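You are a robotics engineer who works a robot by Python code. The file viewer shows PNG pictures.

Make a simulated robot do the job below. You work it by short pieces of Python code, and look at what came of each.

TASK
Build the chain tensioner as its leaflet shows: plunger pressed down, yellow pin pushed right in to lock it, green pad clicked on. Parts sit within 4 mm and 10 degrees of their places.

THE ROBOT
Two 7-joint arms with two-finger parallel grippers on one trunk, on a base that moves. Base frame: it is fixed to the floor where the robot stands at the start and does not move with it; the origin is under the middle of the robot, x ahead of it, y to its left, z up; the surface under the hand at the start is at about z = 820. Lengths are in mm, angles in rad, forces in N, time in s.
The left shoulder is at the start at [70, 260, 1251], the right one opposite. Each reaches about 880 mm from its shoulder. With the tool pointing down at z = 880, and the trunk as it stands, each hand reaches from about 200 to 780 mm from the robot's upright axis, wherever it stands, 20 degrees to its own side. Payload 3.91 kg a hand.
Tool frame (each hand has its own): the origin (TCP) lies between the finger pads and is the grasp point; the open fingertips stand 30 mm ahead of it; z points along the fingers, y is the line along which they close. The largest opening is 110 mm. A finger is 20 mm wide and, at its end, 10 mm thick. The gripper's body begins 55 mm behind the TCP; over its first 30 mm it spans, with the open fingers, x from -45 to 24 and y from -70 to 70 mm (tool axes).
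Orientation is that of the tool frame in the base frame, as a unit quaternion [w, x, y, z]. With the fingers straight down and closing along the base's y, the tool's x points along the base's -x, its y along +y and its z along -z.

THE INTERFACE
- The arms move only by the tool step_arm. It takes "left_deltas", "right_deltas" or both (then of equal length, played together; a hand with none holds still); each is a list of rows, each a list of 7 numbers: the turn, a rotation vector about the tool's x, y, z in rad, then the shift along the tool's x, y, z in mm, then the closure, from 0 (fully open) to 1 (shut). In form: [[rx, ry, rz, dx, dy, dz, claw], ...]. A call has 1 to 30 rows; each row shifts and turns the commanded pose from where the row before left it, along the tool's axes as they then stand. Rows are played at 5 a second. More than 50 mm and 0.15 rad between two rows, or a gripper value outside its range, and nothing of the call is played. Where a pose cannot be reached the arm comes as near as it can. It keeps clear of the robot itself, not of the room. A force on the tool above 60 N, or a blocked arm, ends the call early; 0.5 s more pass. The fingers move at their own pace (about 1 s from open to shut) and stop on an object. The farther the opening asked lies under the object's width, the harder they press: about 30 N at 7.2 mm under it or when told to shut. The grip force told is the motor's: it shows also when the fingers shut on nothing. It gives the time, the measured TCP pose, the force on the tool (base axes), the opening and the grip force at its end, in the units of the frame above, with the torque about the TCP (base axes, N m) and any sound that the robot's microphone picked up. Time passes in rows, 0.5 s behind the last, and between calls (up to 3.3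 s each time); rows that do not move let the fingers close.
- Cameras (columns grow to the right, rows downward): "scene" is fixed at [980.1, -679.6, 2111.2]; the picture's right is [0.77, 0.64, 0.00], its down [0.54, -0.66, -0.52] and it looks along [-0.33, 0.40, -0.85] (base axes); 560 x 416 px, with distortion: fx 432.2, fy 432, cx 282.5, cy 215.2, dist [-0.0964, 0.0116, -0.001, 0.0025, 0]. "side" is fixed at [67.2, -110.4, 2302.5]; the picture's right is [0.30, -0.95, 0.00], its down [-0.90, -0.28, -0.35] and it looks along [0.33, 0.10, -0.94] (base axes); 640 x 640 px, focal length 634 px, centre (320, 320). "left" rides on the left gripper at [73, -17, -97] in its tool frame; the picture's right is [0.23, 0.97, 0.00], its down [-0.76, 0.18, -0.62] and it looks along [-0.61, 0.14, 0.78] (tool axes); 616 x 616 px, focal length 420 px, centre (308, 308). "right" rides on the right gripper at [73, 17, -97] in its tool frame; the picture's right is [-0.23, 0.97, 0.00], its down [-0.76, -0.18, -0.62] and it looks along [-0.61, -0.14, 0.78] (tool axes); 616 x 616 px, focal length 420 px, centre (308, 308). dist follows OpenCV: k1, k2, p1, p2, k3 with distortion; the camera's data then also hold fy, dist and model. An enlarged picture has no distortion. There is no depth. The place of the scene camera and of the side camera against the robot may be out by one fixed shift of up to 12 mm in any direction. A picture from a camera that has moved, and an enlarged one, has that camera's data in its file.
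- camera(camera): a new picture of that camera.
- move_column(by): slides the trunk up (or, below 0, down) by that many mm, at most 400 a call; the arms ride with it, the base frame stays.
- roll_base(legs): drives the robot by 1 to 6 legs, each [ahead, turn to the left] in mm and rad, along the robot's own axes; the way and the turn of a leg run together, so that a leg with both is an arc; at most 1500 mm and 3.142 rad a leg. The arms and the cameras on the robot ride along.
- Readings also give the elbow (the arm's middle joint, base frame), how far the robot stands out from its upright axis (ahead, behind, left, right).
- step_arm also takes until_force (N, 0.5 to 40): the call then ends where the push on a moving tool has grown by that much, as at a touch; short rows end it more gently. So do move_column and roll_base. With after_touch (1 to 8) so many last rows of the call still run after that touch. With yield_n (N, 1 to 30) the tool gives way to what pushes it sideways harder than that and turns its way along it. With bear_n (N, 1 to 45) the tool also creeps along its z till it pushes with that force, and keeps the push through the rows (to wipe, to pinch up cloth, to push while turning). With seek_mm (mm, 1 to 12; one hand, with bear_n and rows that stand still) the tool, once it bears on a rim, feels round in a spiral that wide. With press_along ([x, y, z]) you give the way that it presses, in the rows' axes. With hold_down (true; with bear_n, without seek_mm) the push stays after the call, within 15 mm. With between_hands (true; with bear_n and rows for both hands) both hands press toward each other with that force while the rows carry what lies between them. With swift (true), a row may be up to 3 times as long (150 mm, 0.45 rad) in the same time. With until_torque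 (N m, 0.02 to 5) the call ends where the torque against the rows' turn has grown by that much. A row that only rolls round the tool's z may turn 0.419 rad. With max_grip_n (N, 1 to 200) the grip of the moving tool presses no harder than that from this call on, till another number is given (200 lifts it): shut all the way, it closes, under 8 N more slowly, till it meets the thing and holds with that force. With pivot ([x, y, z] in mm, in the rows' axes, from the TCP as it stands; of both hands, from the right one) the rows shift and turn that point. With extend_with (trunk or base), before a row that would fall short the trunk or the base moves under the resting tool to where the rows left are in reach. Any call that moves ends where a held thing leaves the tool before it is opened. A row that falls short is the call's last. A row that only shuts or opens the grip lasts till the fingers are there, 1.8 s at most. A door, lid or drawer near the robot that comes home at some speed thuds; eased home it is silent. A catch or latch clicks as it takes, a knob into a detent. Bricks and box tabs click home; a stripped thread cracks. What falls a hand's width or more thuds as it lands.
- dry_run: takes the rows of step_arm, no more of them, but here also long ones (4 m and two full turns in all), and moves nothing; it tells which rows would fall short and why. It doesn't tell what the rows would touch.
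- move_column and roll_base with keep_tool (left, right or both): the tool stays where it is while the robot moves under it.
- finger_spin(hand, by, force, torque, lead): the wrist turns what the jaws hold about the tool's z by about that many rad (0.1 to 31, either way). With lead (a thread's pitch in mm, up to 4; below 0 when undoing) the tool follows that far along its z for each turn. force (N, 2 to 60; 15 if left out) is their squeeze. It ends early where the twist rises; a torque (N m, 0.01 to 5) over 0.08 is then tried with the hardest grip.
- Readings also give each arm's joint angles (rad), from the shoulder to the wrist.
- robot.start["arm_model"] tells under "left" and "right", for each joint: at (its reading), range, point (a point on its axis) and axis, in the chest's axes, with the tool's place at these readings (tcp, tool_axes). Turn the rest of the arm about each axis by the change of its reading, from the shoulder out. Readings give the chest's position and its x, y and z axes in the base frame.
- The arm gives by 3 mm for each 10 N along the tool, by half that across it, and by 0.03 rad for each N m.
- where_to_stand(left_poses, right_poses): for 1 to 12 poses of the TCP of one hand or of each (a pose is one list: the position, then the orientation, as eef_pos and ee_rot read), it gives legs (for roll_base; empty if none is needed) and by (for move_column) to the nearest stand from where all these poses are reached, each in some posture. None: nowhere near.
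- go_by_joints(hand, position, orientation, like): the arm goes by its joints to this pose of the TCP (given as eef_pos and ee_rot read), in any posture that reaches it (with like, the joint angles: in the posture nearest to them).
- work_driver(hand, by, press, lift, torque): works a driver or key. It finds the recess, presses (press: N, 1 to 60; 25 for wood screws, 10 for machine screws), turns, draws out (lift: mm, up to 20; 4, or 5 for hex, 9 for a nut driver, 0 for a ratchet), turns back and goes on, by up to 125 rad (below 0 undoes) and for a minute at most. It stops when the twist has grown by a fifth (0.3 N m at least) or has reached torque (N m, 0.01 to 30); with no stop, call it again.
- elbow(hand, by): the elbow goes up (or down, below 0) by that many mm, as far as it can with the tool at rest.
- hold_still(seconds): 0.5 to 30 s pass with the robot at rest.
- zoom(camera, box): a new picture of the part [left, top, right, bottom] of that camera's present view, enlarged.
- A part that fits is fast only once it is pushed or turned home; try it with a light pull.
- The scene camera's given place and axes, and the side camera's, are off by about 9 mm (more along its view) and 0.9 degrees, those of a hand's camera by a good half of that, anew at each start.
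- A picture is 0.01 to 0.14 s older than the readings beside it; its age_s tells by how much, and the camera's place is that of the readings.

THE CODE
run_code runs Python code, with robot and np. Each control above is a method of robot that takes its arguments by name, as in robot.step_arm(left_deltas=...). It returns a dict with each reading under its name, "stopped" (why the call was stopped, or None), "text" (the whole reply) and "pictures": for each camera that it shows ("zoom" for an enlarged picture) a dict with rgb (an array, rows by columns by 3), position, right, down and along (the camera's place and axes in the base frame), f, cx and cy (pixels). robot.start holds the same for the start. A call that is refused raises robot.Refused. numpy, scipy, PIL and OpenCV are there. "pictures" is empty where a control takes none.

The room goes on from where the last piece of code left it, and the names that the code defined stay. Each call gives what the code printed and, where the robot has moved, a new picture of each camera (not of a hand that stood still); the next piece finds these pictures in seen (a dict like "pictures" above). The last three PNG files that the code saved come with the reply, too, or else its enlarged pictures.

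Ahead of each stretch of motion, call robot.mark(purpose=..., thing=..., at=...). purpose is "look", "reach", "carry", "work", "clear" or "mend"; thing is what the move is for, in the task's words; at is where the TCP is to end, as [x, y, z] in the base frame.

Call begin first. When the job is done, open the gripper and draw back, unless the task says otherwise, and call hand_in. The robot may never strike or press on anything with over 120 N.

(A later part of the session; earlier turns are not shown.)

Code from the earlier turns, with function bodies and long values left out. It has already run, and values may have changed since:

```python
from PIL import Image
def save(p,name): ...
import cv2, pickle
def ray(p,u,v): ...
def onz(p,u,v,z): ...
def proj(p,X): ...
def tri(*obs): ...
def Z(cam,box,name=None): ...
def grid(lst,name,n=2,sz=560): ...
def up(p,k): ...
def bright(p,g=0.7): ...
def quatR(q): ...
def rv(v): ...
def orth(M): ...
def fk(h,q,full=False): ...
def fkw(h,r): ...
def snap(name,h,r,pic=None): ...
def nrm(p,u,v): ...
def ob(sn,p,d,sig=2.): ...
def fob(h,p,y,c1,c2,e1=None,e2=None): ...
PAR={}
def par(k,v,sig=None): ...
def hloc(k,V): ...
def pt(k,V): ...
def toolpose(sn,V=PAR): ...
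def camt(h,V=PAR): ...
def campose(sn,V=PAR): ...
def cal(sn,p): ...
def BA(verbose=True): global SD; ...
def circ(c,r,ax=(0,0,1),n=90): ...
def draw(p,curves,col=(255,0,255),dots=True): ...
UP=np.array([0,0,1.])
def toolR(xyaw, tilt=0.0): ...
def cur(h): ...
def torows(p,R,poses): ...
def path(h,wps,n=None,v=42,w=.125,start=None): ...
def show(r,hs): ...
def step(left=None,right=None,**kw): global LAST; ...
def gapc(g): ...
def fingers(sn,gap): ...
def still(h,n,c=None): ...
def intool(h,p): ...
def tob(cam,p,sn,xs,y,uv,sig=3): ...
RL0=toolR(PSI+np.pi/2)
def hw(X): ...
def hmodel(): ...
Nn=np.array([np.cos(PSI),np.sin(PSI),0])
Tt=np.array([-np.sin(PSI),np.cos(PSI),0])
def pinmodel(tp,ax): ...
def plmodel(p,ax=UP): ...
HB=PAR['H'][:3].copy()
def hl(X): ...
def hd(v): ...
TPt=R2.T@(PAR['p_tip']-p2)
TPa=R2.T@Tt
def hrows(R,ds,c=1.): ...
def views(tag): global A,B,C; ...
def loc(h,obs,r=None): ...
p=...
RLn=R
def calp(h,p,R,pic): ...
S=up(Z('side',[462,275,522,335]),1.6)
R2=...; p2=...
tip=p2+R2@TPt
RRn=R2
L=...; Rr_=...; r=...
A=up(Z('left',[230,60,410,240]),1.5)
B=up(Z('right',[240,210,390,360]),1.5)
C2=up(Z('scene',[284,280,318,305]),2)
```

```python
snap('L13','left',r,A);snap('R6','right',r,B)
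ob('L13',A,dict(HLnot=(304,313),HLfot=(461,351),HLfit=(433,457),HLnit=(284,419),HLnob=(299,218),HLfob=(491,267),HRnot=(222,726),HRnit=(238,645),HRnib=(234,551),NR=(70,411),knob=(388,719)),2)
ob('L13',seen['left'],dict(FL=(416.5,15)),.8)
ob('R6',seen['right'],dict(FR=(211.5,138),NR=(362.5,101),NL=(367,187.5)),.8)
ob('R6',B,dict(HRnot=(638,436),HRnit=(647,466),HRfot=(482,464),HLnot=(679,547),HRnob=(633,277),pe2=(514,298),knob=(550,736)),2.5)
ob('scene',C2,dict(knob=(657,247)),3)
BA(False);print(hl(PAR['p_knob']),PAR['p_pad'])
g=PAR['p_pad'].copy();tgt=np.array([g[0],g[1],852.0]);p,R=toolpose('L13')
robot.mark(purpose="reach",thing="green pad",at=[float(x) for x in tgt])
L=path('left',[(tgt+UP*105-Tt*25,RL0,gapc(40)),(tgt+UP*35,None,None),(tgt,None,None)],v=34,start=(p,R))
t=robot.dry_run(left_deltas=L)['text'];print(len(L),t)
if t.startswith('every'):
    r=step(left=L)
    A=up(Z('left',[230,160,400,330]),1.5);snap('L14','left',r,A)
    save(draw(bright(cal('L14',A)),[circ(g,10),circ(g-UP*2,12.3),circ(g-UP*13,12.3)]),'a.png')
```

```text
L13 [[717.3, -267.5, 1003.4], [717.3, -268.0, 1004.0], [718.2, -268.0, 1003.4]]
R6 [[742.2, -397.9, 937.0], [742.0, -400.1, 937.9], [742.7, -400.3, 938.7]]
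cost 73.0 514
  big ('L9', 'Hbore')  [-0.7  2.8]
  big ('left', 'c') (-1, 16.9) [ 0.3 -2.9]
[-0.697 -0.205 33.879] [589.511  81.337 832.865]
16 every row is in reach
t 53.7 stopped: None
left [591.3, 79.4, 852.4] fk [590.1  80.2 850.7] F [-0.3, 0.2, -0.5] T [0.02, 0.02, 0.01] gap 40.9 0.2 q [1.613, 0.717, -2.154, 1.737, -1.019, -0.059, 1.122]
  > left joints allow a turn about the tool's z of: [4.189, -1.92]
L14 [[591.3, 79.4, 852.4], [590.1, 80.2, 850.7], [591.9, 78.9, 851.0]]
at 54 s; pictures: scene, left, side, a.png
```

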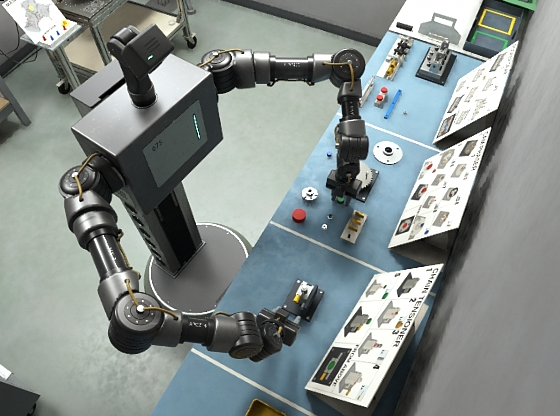

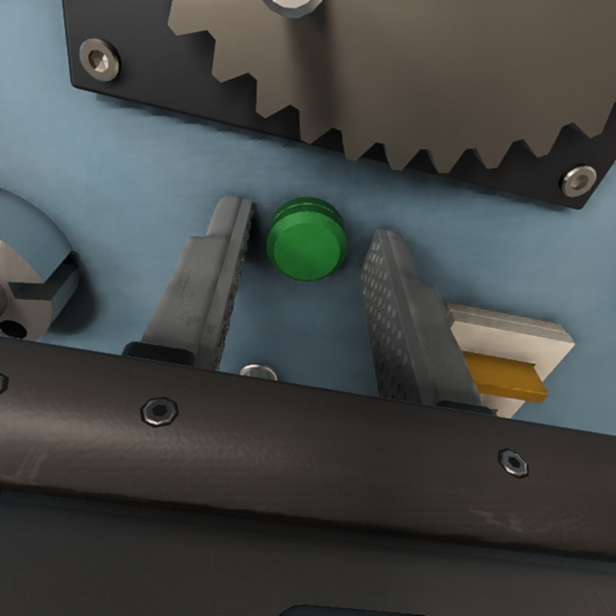

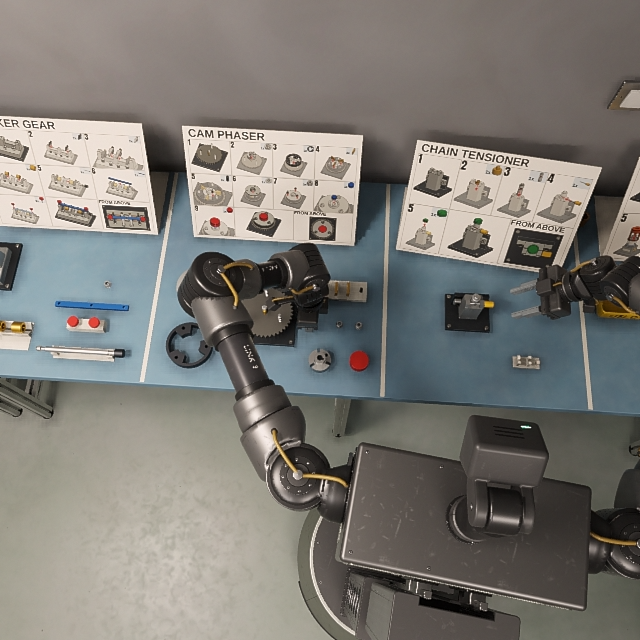

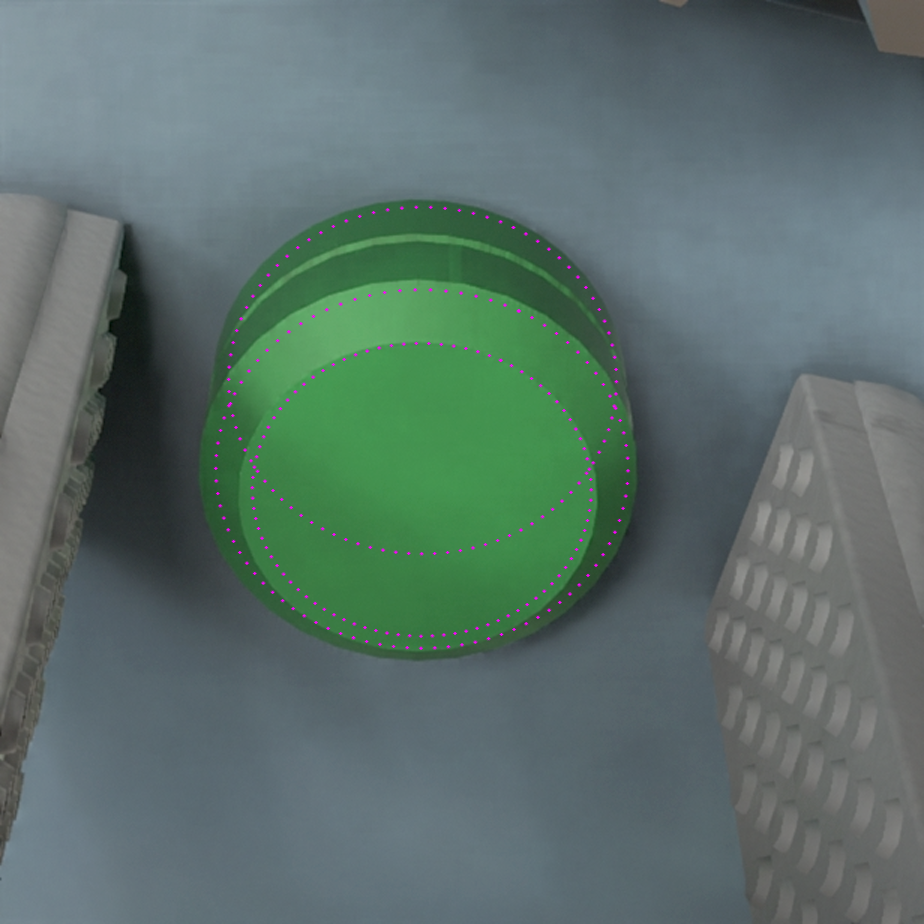

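```python
ob('L14',A,dict(pad=(418,499)),3);ob('L14',seen['left'],dict(cNR=(98.5,60),cFR=(579.5,181.5)),.8)
BA(False);p,R=toolpose('L14');d=R.T@(PAR['p_pad']-p);print(d)
r=step(left=[[0,0,0,float(d[0]),float(d[1]),0,gapc(31)],[0,0,0,0,0,0,1.]])
a1=up(Z('left',[230,160,400,330]),1.5)
if 23<r['left_finger_gap']<27:
    p=p+R@[d[0],d[1],0];kn=PAR['p_knob'].copy();e=kn+UP*(d[2]+13+7)
    robot.mark(purpose="carry",thing="green pad",at=[float(x) for x in e-UP*13])
    L=path('left',[(p+UP*45,None,None),(p*.55+e*.45+UP*72,RL0,None),(e+UP*14+(p-e)*[.04,.04,0],None,None),(e,None,None)],v=28,start=(p,R))
    t=robot.dry_run(left_deltas=L)['text'];print(len(L),t)
    if t.startswith('every'): r=step(left=L)
A=up(Z('left',[230,110,410,290]),1.5);B=up(Z('right',[250,240,400,390]),1.5);C2=up(Z('scene',[284,276,322,304]),2)
save(bright(A),'a.png');save(bright(B),'b.png');save(bright(C2),'c.png')
```

```text
cost 74.2 520
  big ('L9', 'Hbore')  [-0.7  2.8]
  big ('left', 'c') (-1, 16.9) [ 0.3 -2.9]
[ 2.206 -1.447 18.142]
t 54.4 stopped: None
left [588.6, 81.5, 851.5] fk [589.1  82.  850.9] F [-0.2, 0.0, 0.3] T [0.02, -0.04, 0.02] gap 24.7 29.8 q [1.614, 0.723, -2.155, 1.74, -1.018, -0.061, 1.119]
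  > left joints allow a turn about the tool's z of: [4.189, -1.92]
19 every row is in reach
t 59.0 stopped: None
left [723.0, -289.7, 973.2] fk [ 723.4 -289.9  972.5] F [0.0, 1.2, -0.1] T [0.0, 0.04, -0.03] gap 24.7 29.4 q [1.717, -0.295, -2.054, 0.852, -1.251, 0.452, 1.321]
  > left joints allow a turn about the tool's z of: [4.712, -1.745]
at 59 s; pictures: scene, left, side, a.png, b.png, c.png
```

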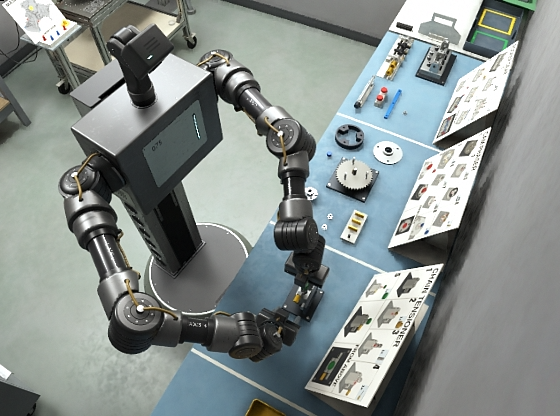

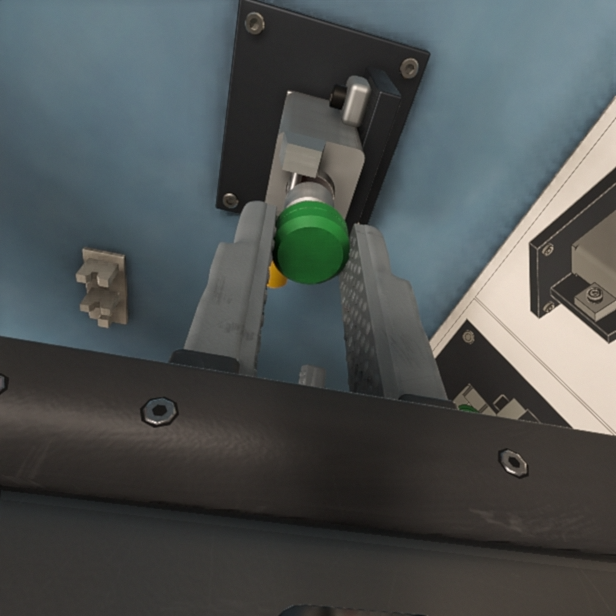

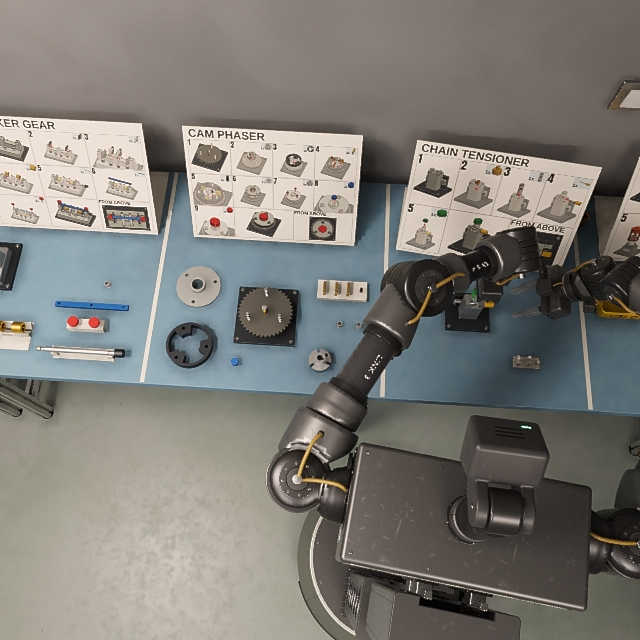

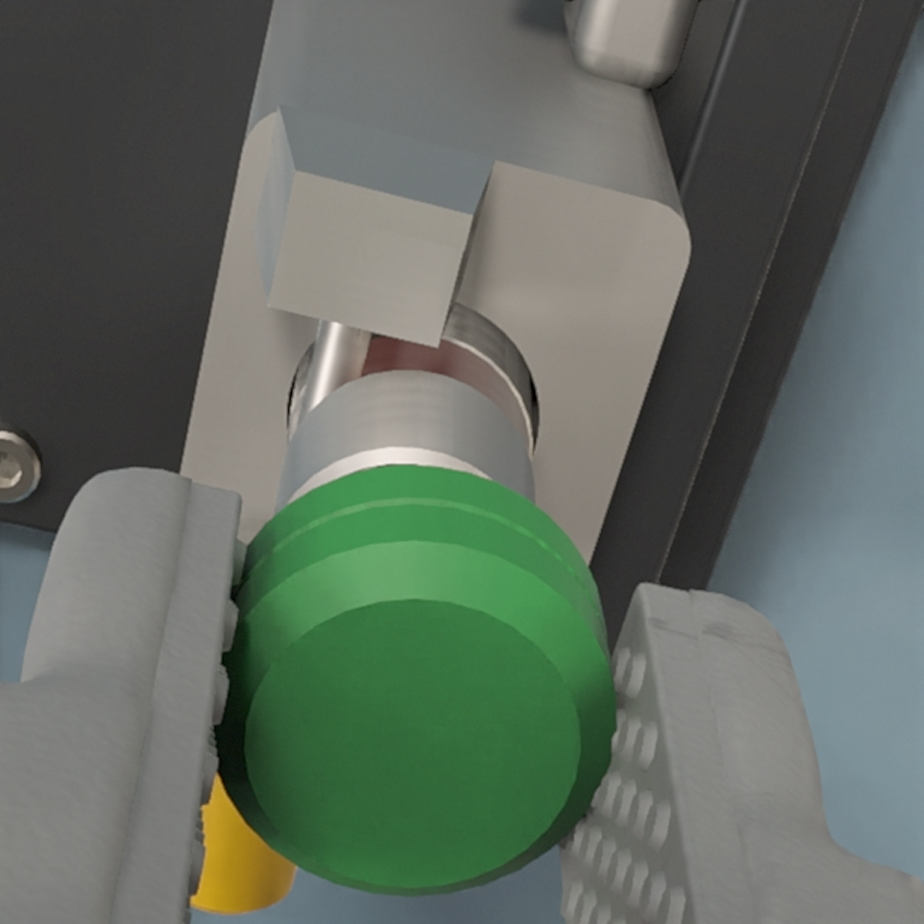

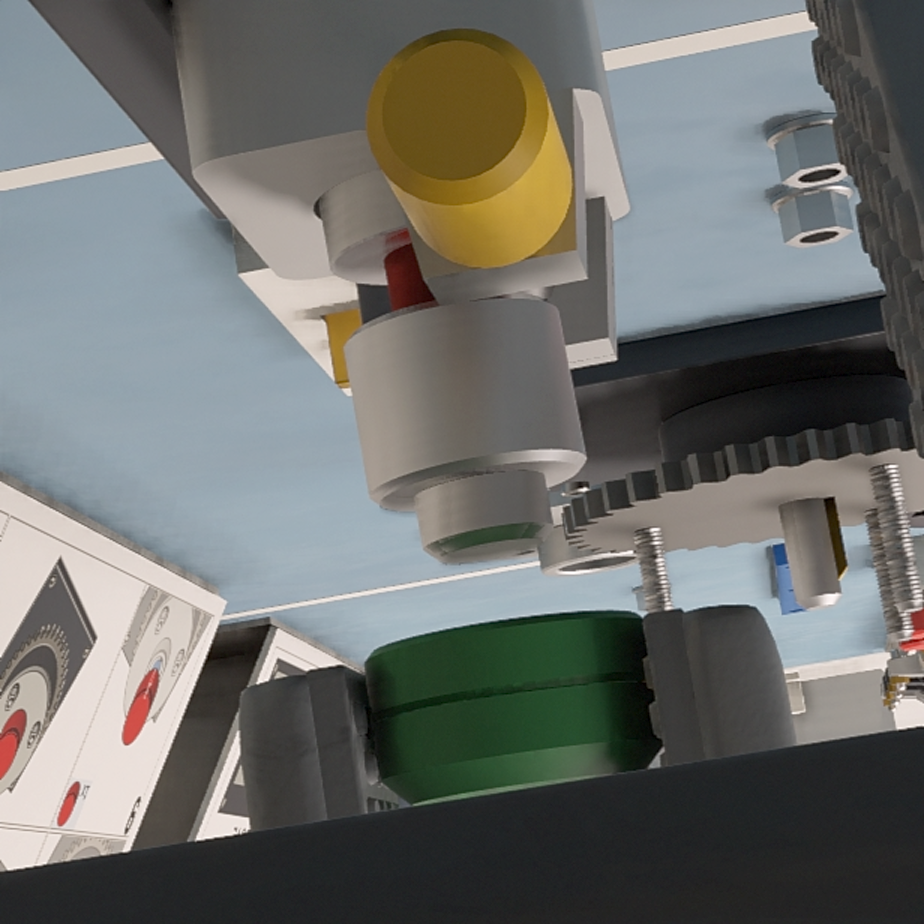

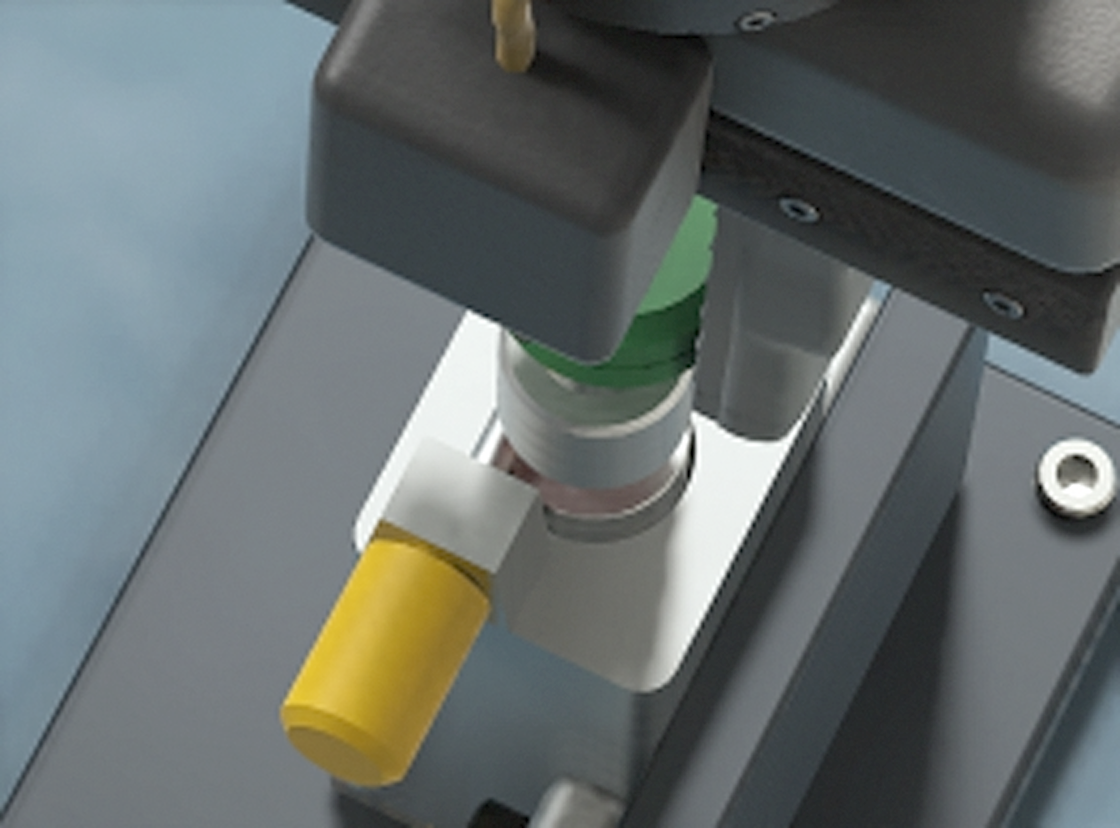

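```python
p,R=loc('left',[(A,dict(HLnot=(296,170),HLfot=(474,214),HLfit=(438,348),HLnit=(268,305),HLnob=(279,107),HLfob=(496,161))),(seen['left'],dict(NL=(253.5,23.5),FL=(409,68.5),NR=(230,201)))])
GT=onz(intool('left',A),413,742,18.1);gp=p+R@GT;print(GT,hl(gp),hl(kn),hd(R[:,2]));RLn=R
padm=lambda gp:[circ(gp,10.5),circ(gp-UP*2.5,13),circ(gp-UP*12.5,13)]
save(draw(bright(calp('left',p,R,A)),padm(gp)+[circ(kn-UP*7,9.9)]),'a.png');save(draw(bright(cal('R6',B)),padm(gp)+[circ(kn,4.7)]),'b.png');save(draw(bright(cal('scene',C2)),padm(gp)+[circ(kn-UP*7,9.9)]),'c.png')
```

```text
tmp [[723.0, -289.7, 973.2], [723.4, -289.9, 972.5], [724.0, -290.0, 972.4]]
loc res 1.1
[ 1.429 -0.044 18.1  ] [-0.389  2.725 54.787] [-0.696 -0.204 33.88 ] [-0.004 -0.002 -1.   ]
at 59 s; pictures: a.png, b.png, c.png
```

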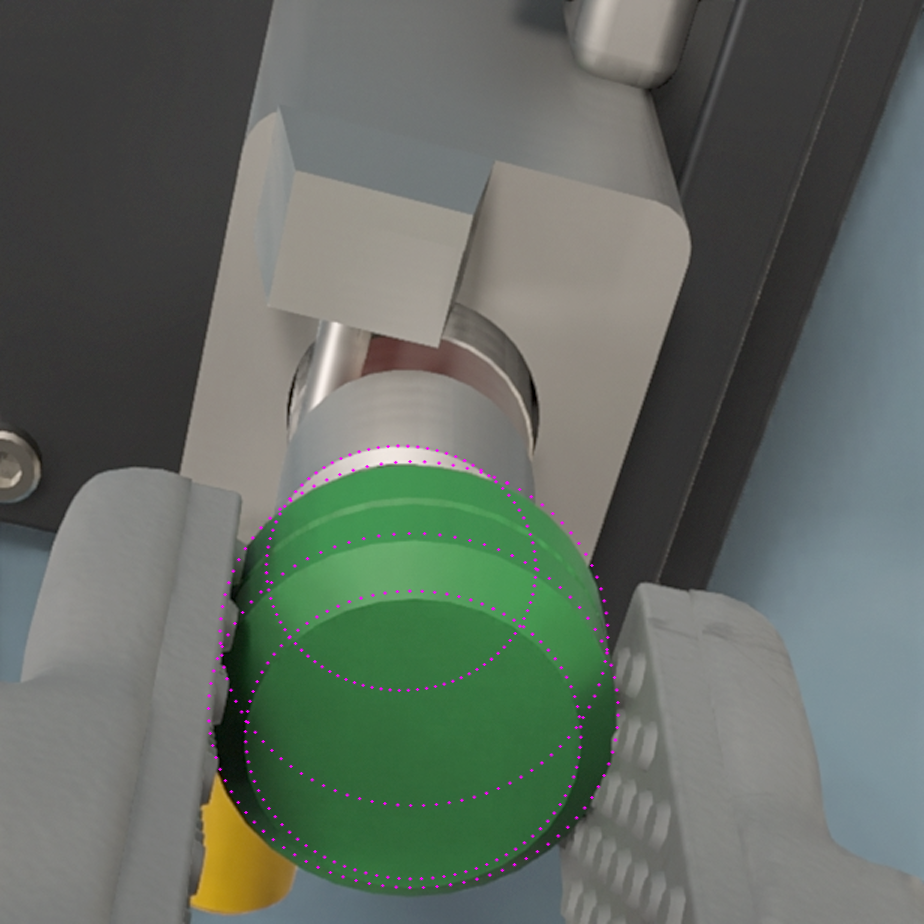

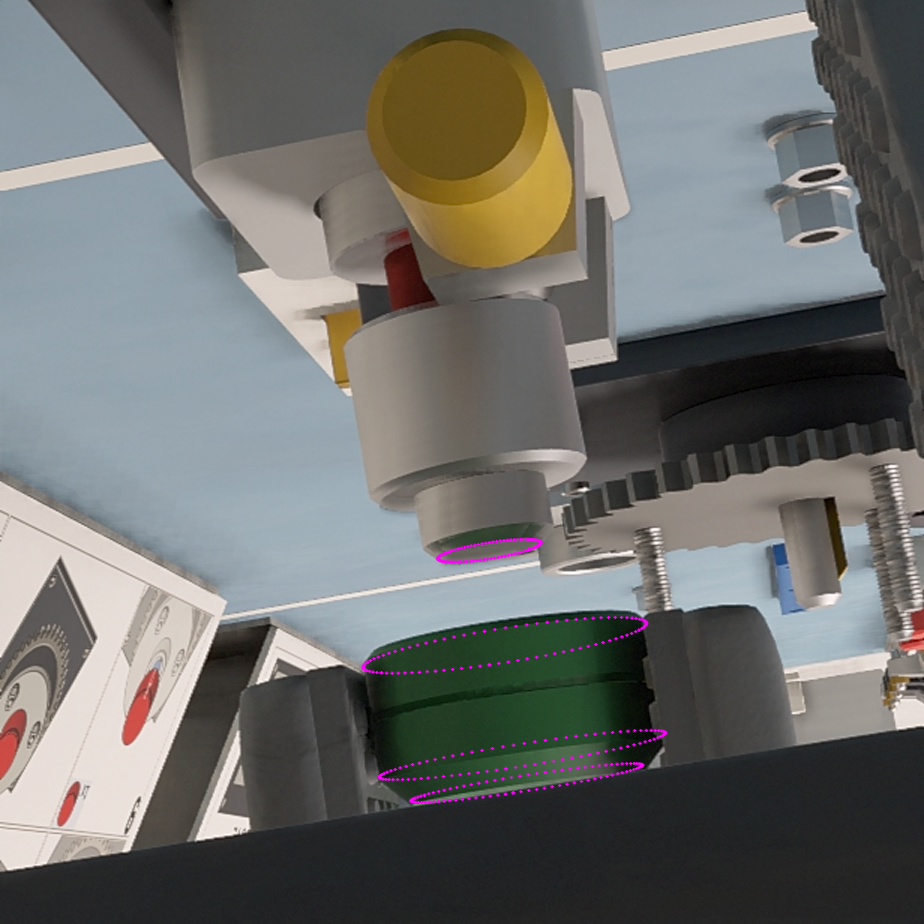

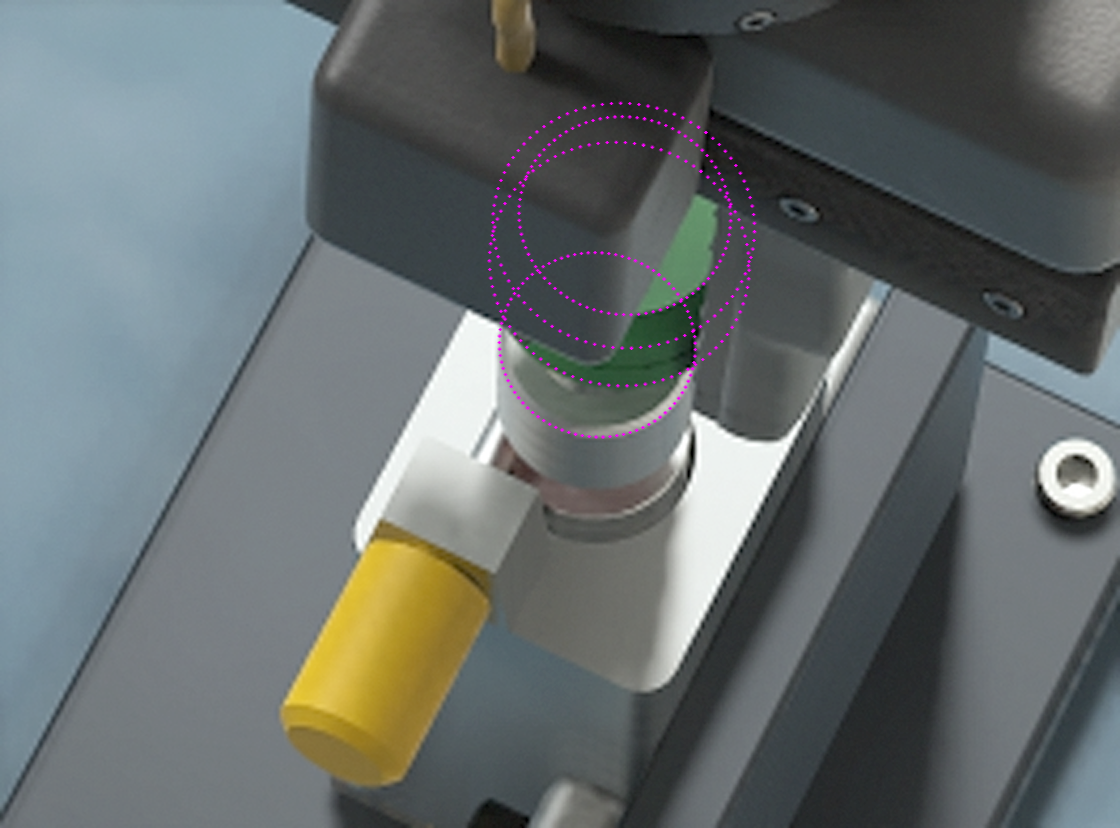

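```python
robot.mark(purpose="work",thing="green pad",at=[float(x) for x in p-UP*17-Tt*2.5])
r=step(left=hrows(RLn,[(-.1,-1.6,-1.5),(0,-.9,-2),(0,0,-2.5),(0,0,-2.5),(0,0,-2),(0,0,-2),(0,0,-2),(0,0,-2),(0,0,-1.5),(0,0,-1.5),(0,0,-1.5)]),until_force=18)
def views():
    global A,B,C2
    A=up(Z('left',[230,110,410,290]),1.5);B=up(Z('right',[250,240,400,390]),1.5);C2=up(Z('scene',[284,276,322,304]),2)
    save(bright(A),'a.png');save(bright(B),'b.png');save(bright(C2),'c.png')
views()
```

```text
t 61.5 stopped: None
left [725.0, -292.2, 955.8] fk [ 724.5 -292.   956.9] F [0.0, 1.0, 12.1] T [0.14, -0.04, 0.03] gap 24.7 30.1 q [1.684, -0.316, -2.079, 0.81, -1.234, 0.443, 1.312]
  > left joints allow a turn about the tool's z of: [4.712, -1.92]
  > heard: snap
at 62 s; pictures: scene, left, side, a.png, b.png, c.png
```

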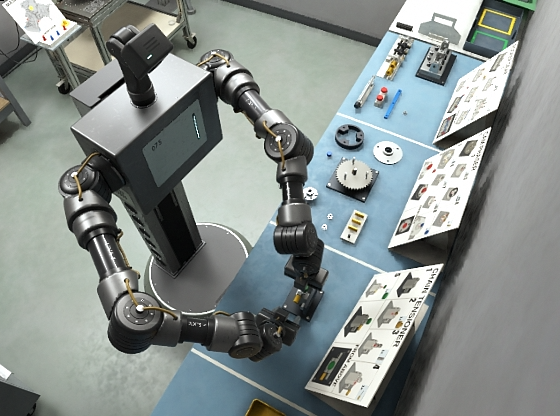

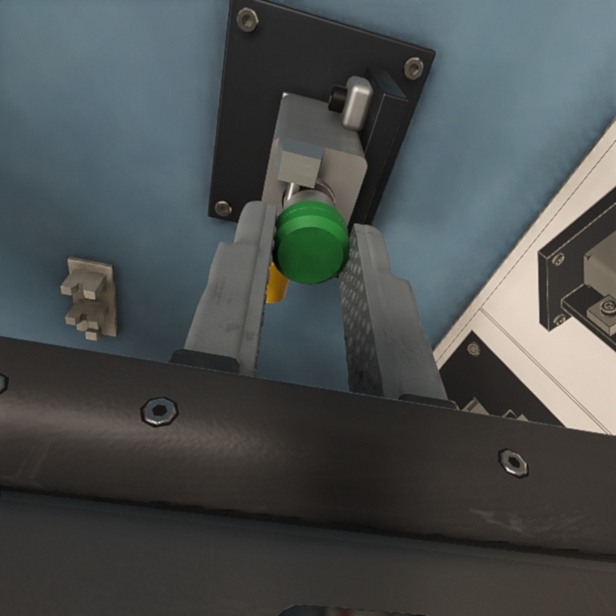

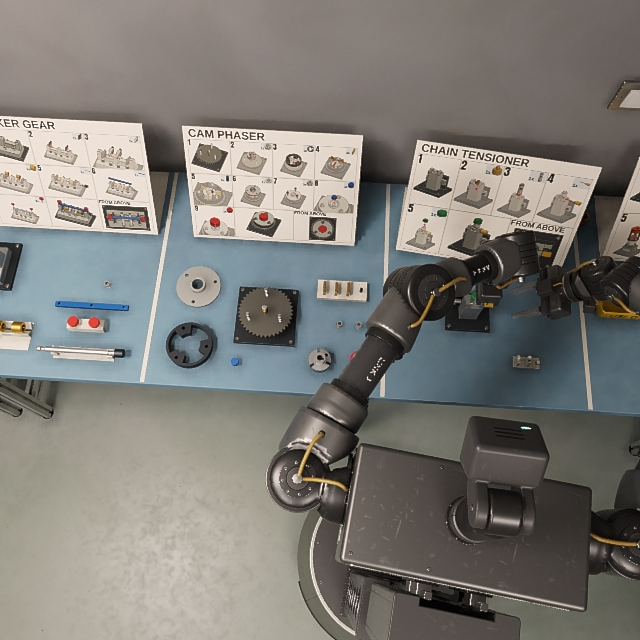

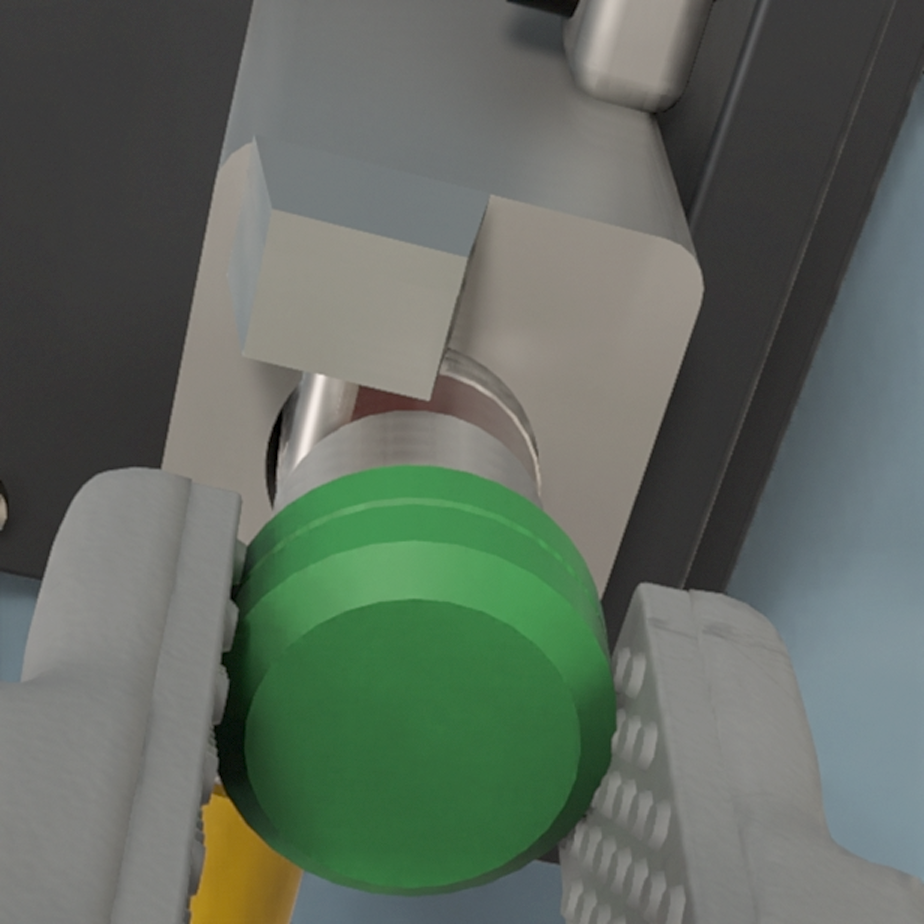

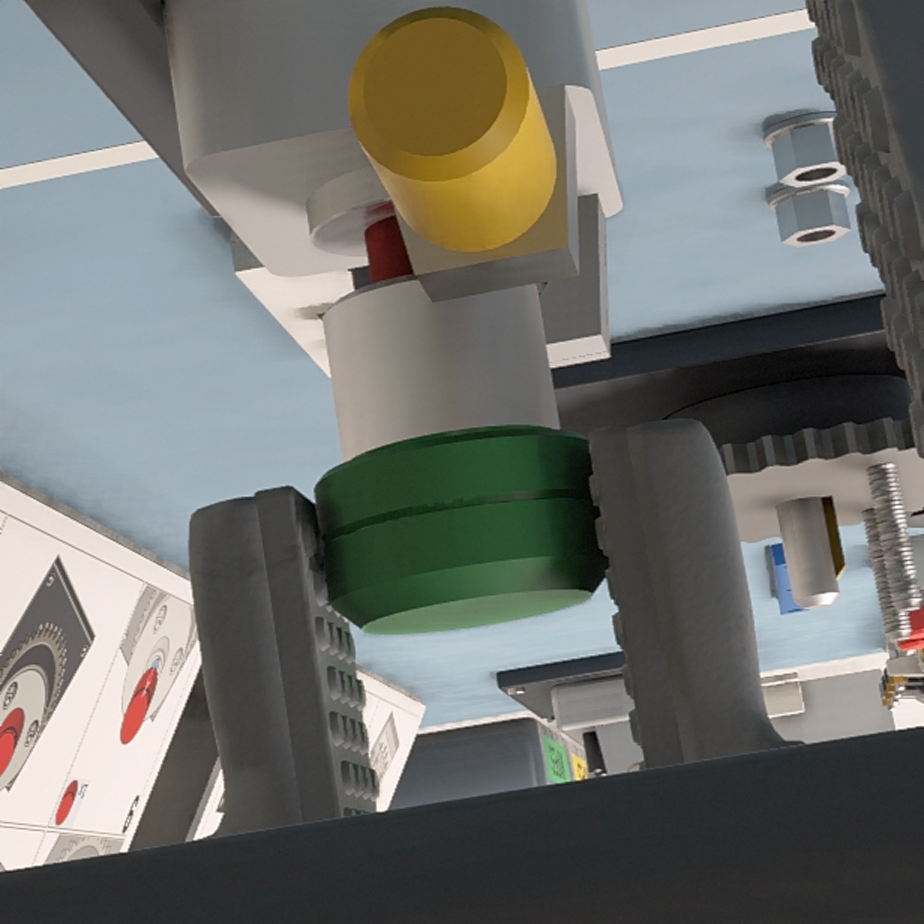

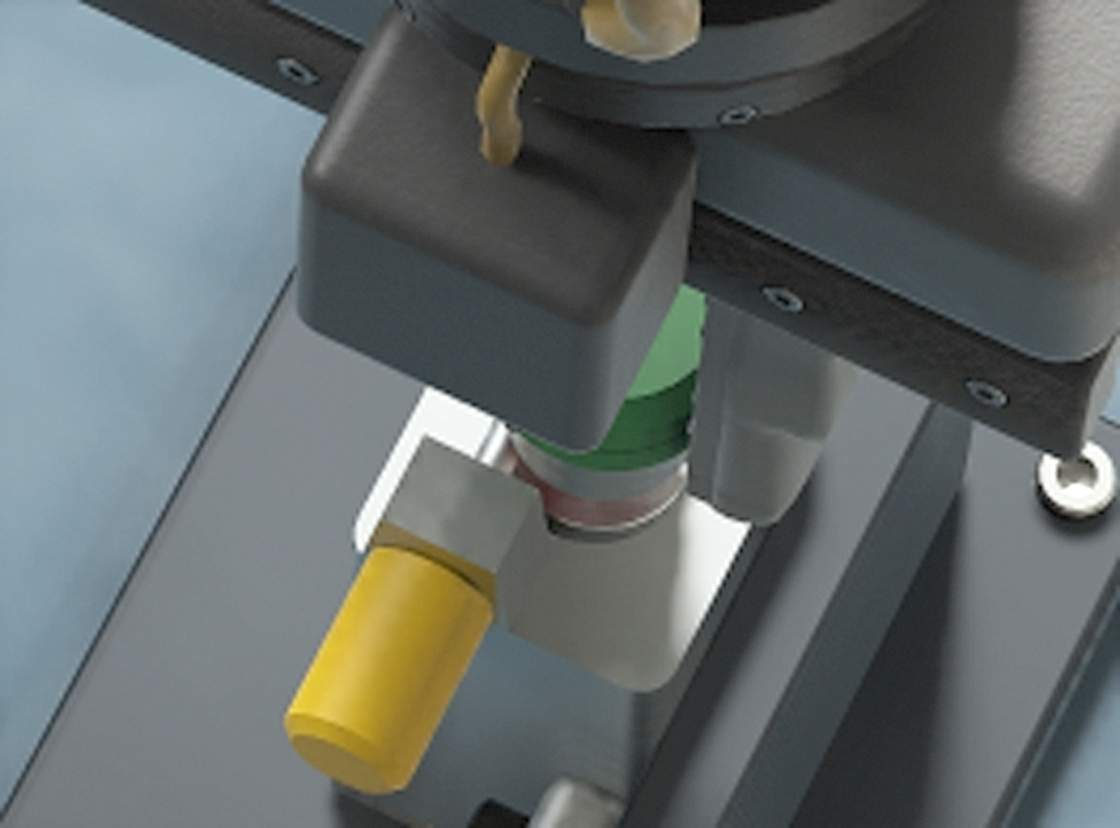

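```python
r=step(left=hrows(RLn,[(0,0,2),(0,0,2.2),(0,0,2),(0,0,1.5)])+still('left',3))
views()
```

```text
t 63.0 stopped: None
left [724.8, -291.3, 959.9] fk [ 724.2 -292.8  958.8] F [1.3, 0.4, -0.1] T [0.01, -0.2, -0.02] gap 24.7 30.0 q [1.691, -0.304, -2.063, 0.833, -1.239, 0.435, 1.319]
  > left_mean force: [1.16, -0.17, -0.47]
  > right_mean force: [0.07, -0.06, 0.11]
  > left joints allow a turn about the tool's z of: [4.712, -1.92]
at 63 s; pictures: scene, side, a.png, b.png, c.png
```

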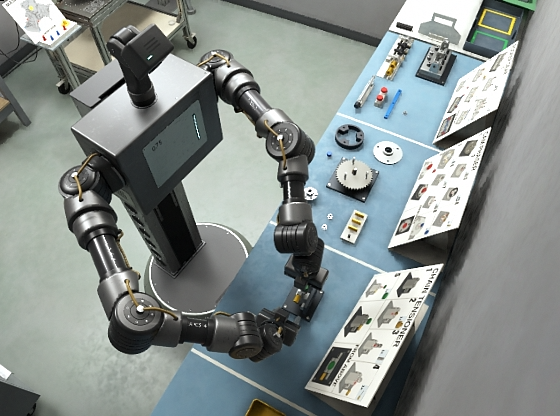

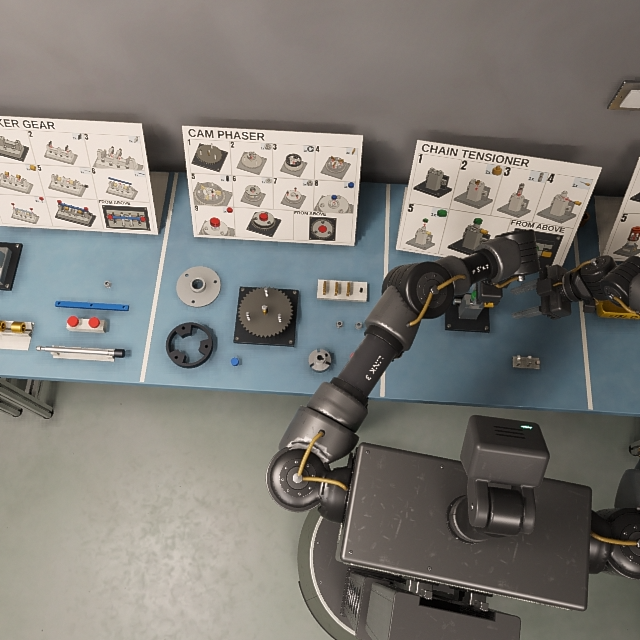

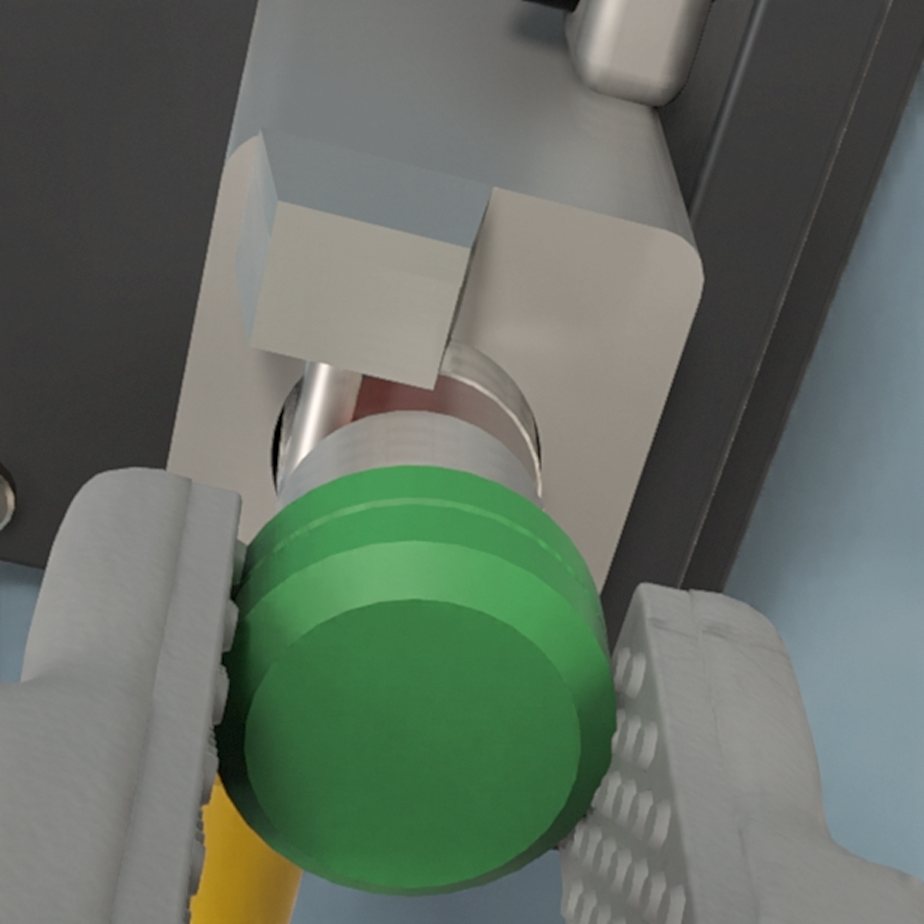

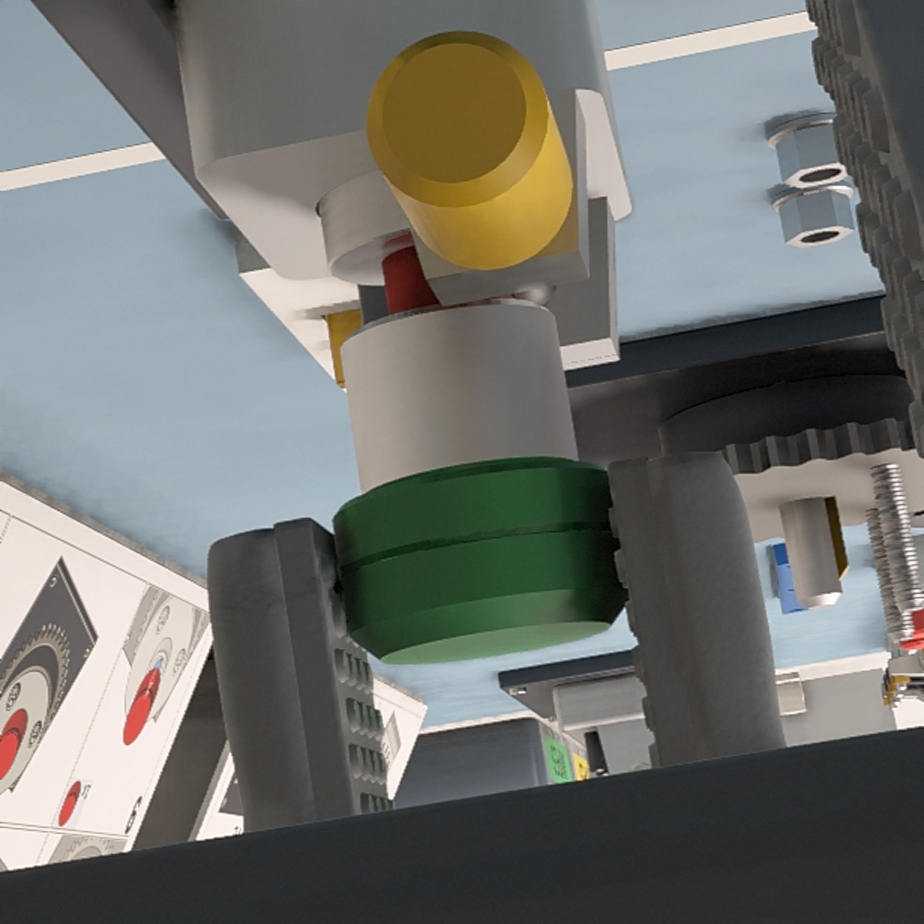

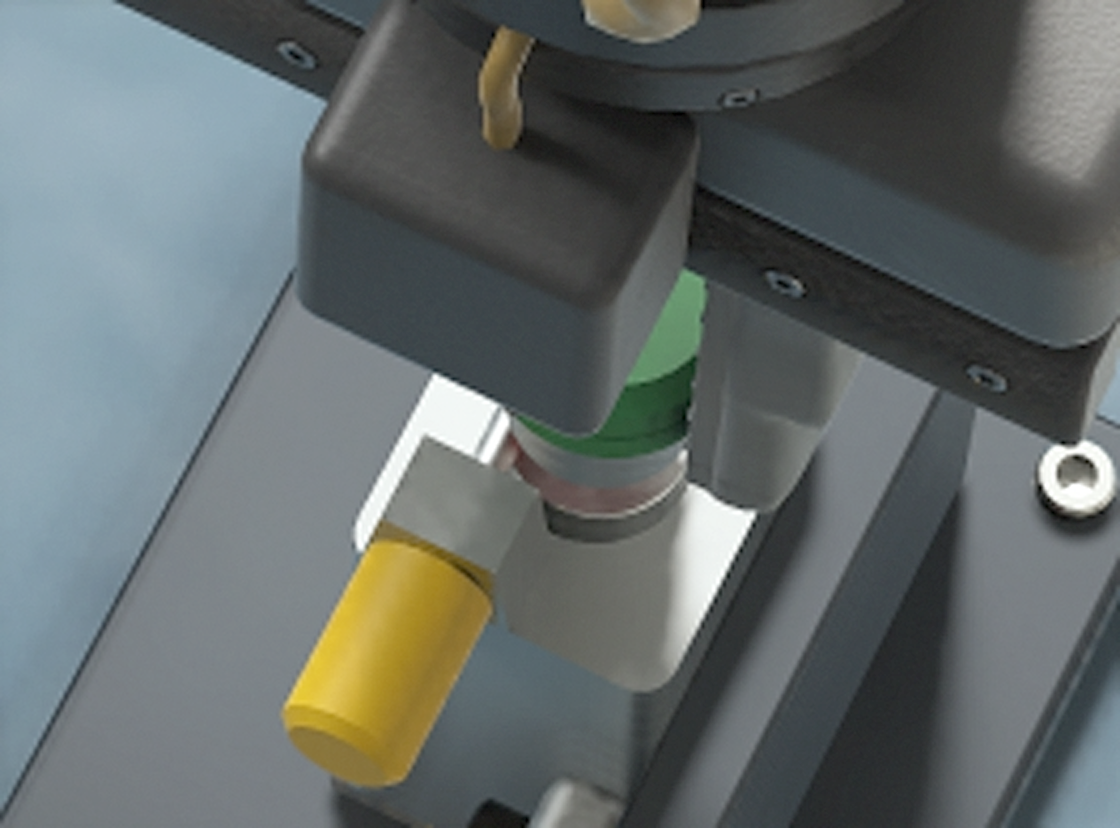

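```python
r=step(left=hrows(RLn,[(0,0,1.2),(0,0,1.2)])+still('left',3))
B=up(Z('right',[250,240,400,390]),1.5);save(bright(B),'b.png')
```

```text
t 64.1 stopped: None
left [725.1, -291.0, 960.2] fk [ 724.8 -293.2  959.8] F [-0.3, -0.8, -6.8] T [-0.04, -0.07, -0.01] gap 24.7 29.8 q [1.693, -0.304, -2.063, 0.831, -1.239, 0.44, 1.316]
  > left_mean force: [0.12, -1.27, -6.84]
  > right_mean force: [0.04, -0.09, -0.15]
  > left joints allow a turn about the tool's z of: [4.712, -1.92]
at 64 s; pictures: scene, side, b.png
```

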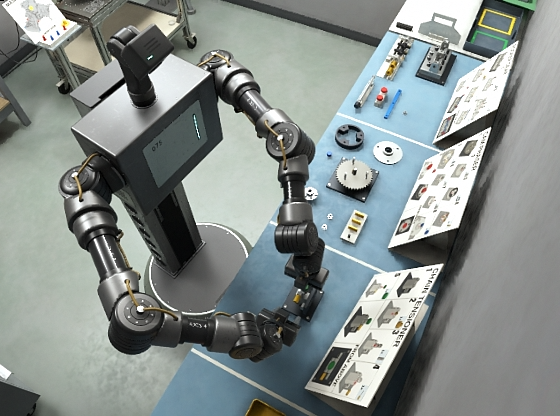

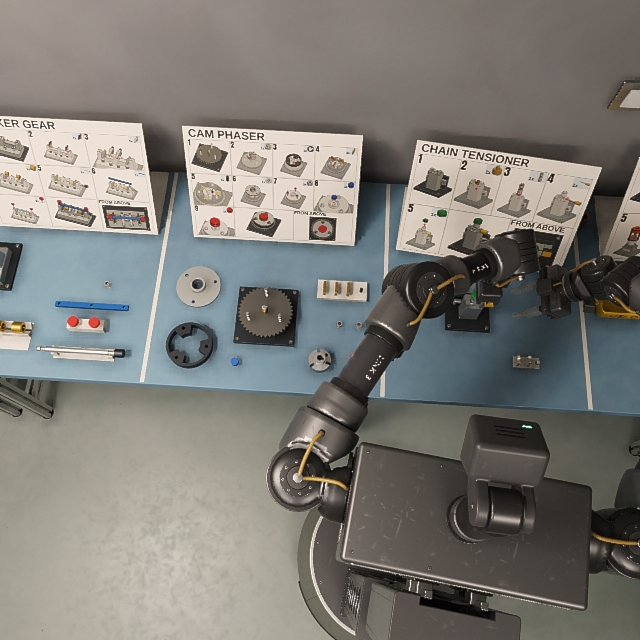

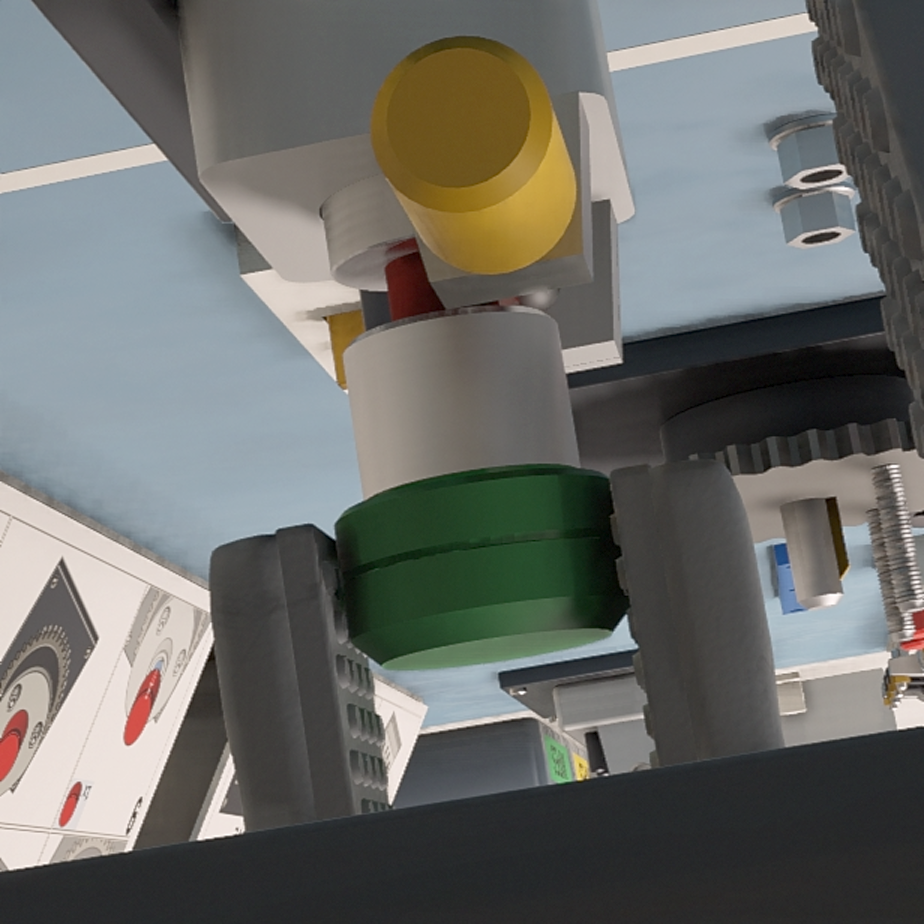

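```python
pL,RLc=cur('left');pR,RRc=cur('right')
eL=pL+UP*120+Tt*70-Nn*50;eR=pR+UP*90-Tt*70-Nn*50
robot.mark(purpose="clear",thing="green pad",at=[float(x) for x in eL])
r=step(left=hrows(RLn,[(0,0,-2.2)])+still('left',1,gapc(45)))
if r['left_finger_gap']>38:
    L=path('left',[(pL+UP*45,None,gapc(60)),(eL,None,0.)],n=9);Rr_=path('right',[(pR-Tt*28+UP*22,None,gapc(60)),(eR,None,0.)],n=9)
    t=robot.dry_run(left_deltas=L,right_deltas=Rr_)['text'];print(t)
    if t.startswith('every'): r=step(left=L,right=Rr_)
S=up(Z('side',[440,280,504,344]),1.4);C2=up(Z('scene',[280,276,326,310]),2)
top=hw([-.3,0,33.9+7]);mm=pinmodel(hw([-7.4,20,6.9]),Tt)[3:]+[circ(top,10.5)]
save(draw(bright(cal('side',S)),mm),'a.png');save(draw(bright(cal('scene',C2)),mm),'b.png')
n=robot.camera(camera='scene')['pictures']['scene']['rgb'];o=robot.start['pictures']['scene']['rgb']
Image.fromarray(cv2.resize(np.hstack([o[20:416,200:480],n[20:416,200:480]]),None,fx=2.5,fy=2.5,interpolation=cv2.INTER_CUBIC)).save('c.png')
```

```text
t 65.0 stopped: None
left [723.3, -292.1, 959.8] fk [ 723.7 -293.   959.4] F [0.6, 0.3, -0.6] T [-0.02, 0.0, -0.02] gap 44.5 0.1 q [1.691, -0.304, -2.061, 0.831, -1.241, 0.438, 1.316]
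  > left joints allow a turn about the tool's z of: [4.712, -1.92]
every row is in reach
t 67.3 stopped: None
left [660.4, -235.9, 1082.1] fk [ 659.9 -236.3 1081.3] F [0.0, -0.4, -0.6] T [0.02, 0.02, -0.01] gap 110.2 0.0 q [2.002, -0.01, -1.939, 1.477, -1.232, 0.463, 1.625]
right [711.9, -481.9, 1027.1] fk [ 711.4 -481.8 1026.7] F [0.8, 0.8, 0.3] T [0.0, 0.0, -0.03] gap 109.6 0.0 q [1.847, 0.766, -2.115, 1.597, -0.66, 0.686, 0.927]
  > left joints allow a turn about the tool's z of: [4.887, -1.396]
  > right joints allow a turn about the tool's z of: [2.269, -4.014]
at 67 s; pictures: scene, right, left, side, a.png, b.png, c.png
```

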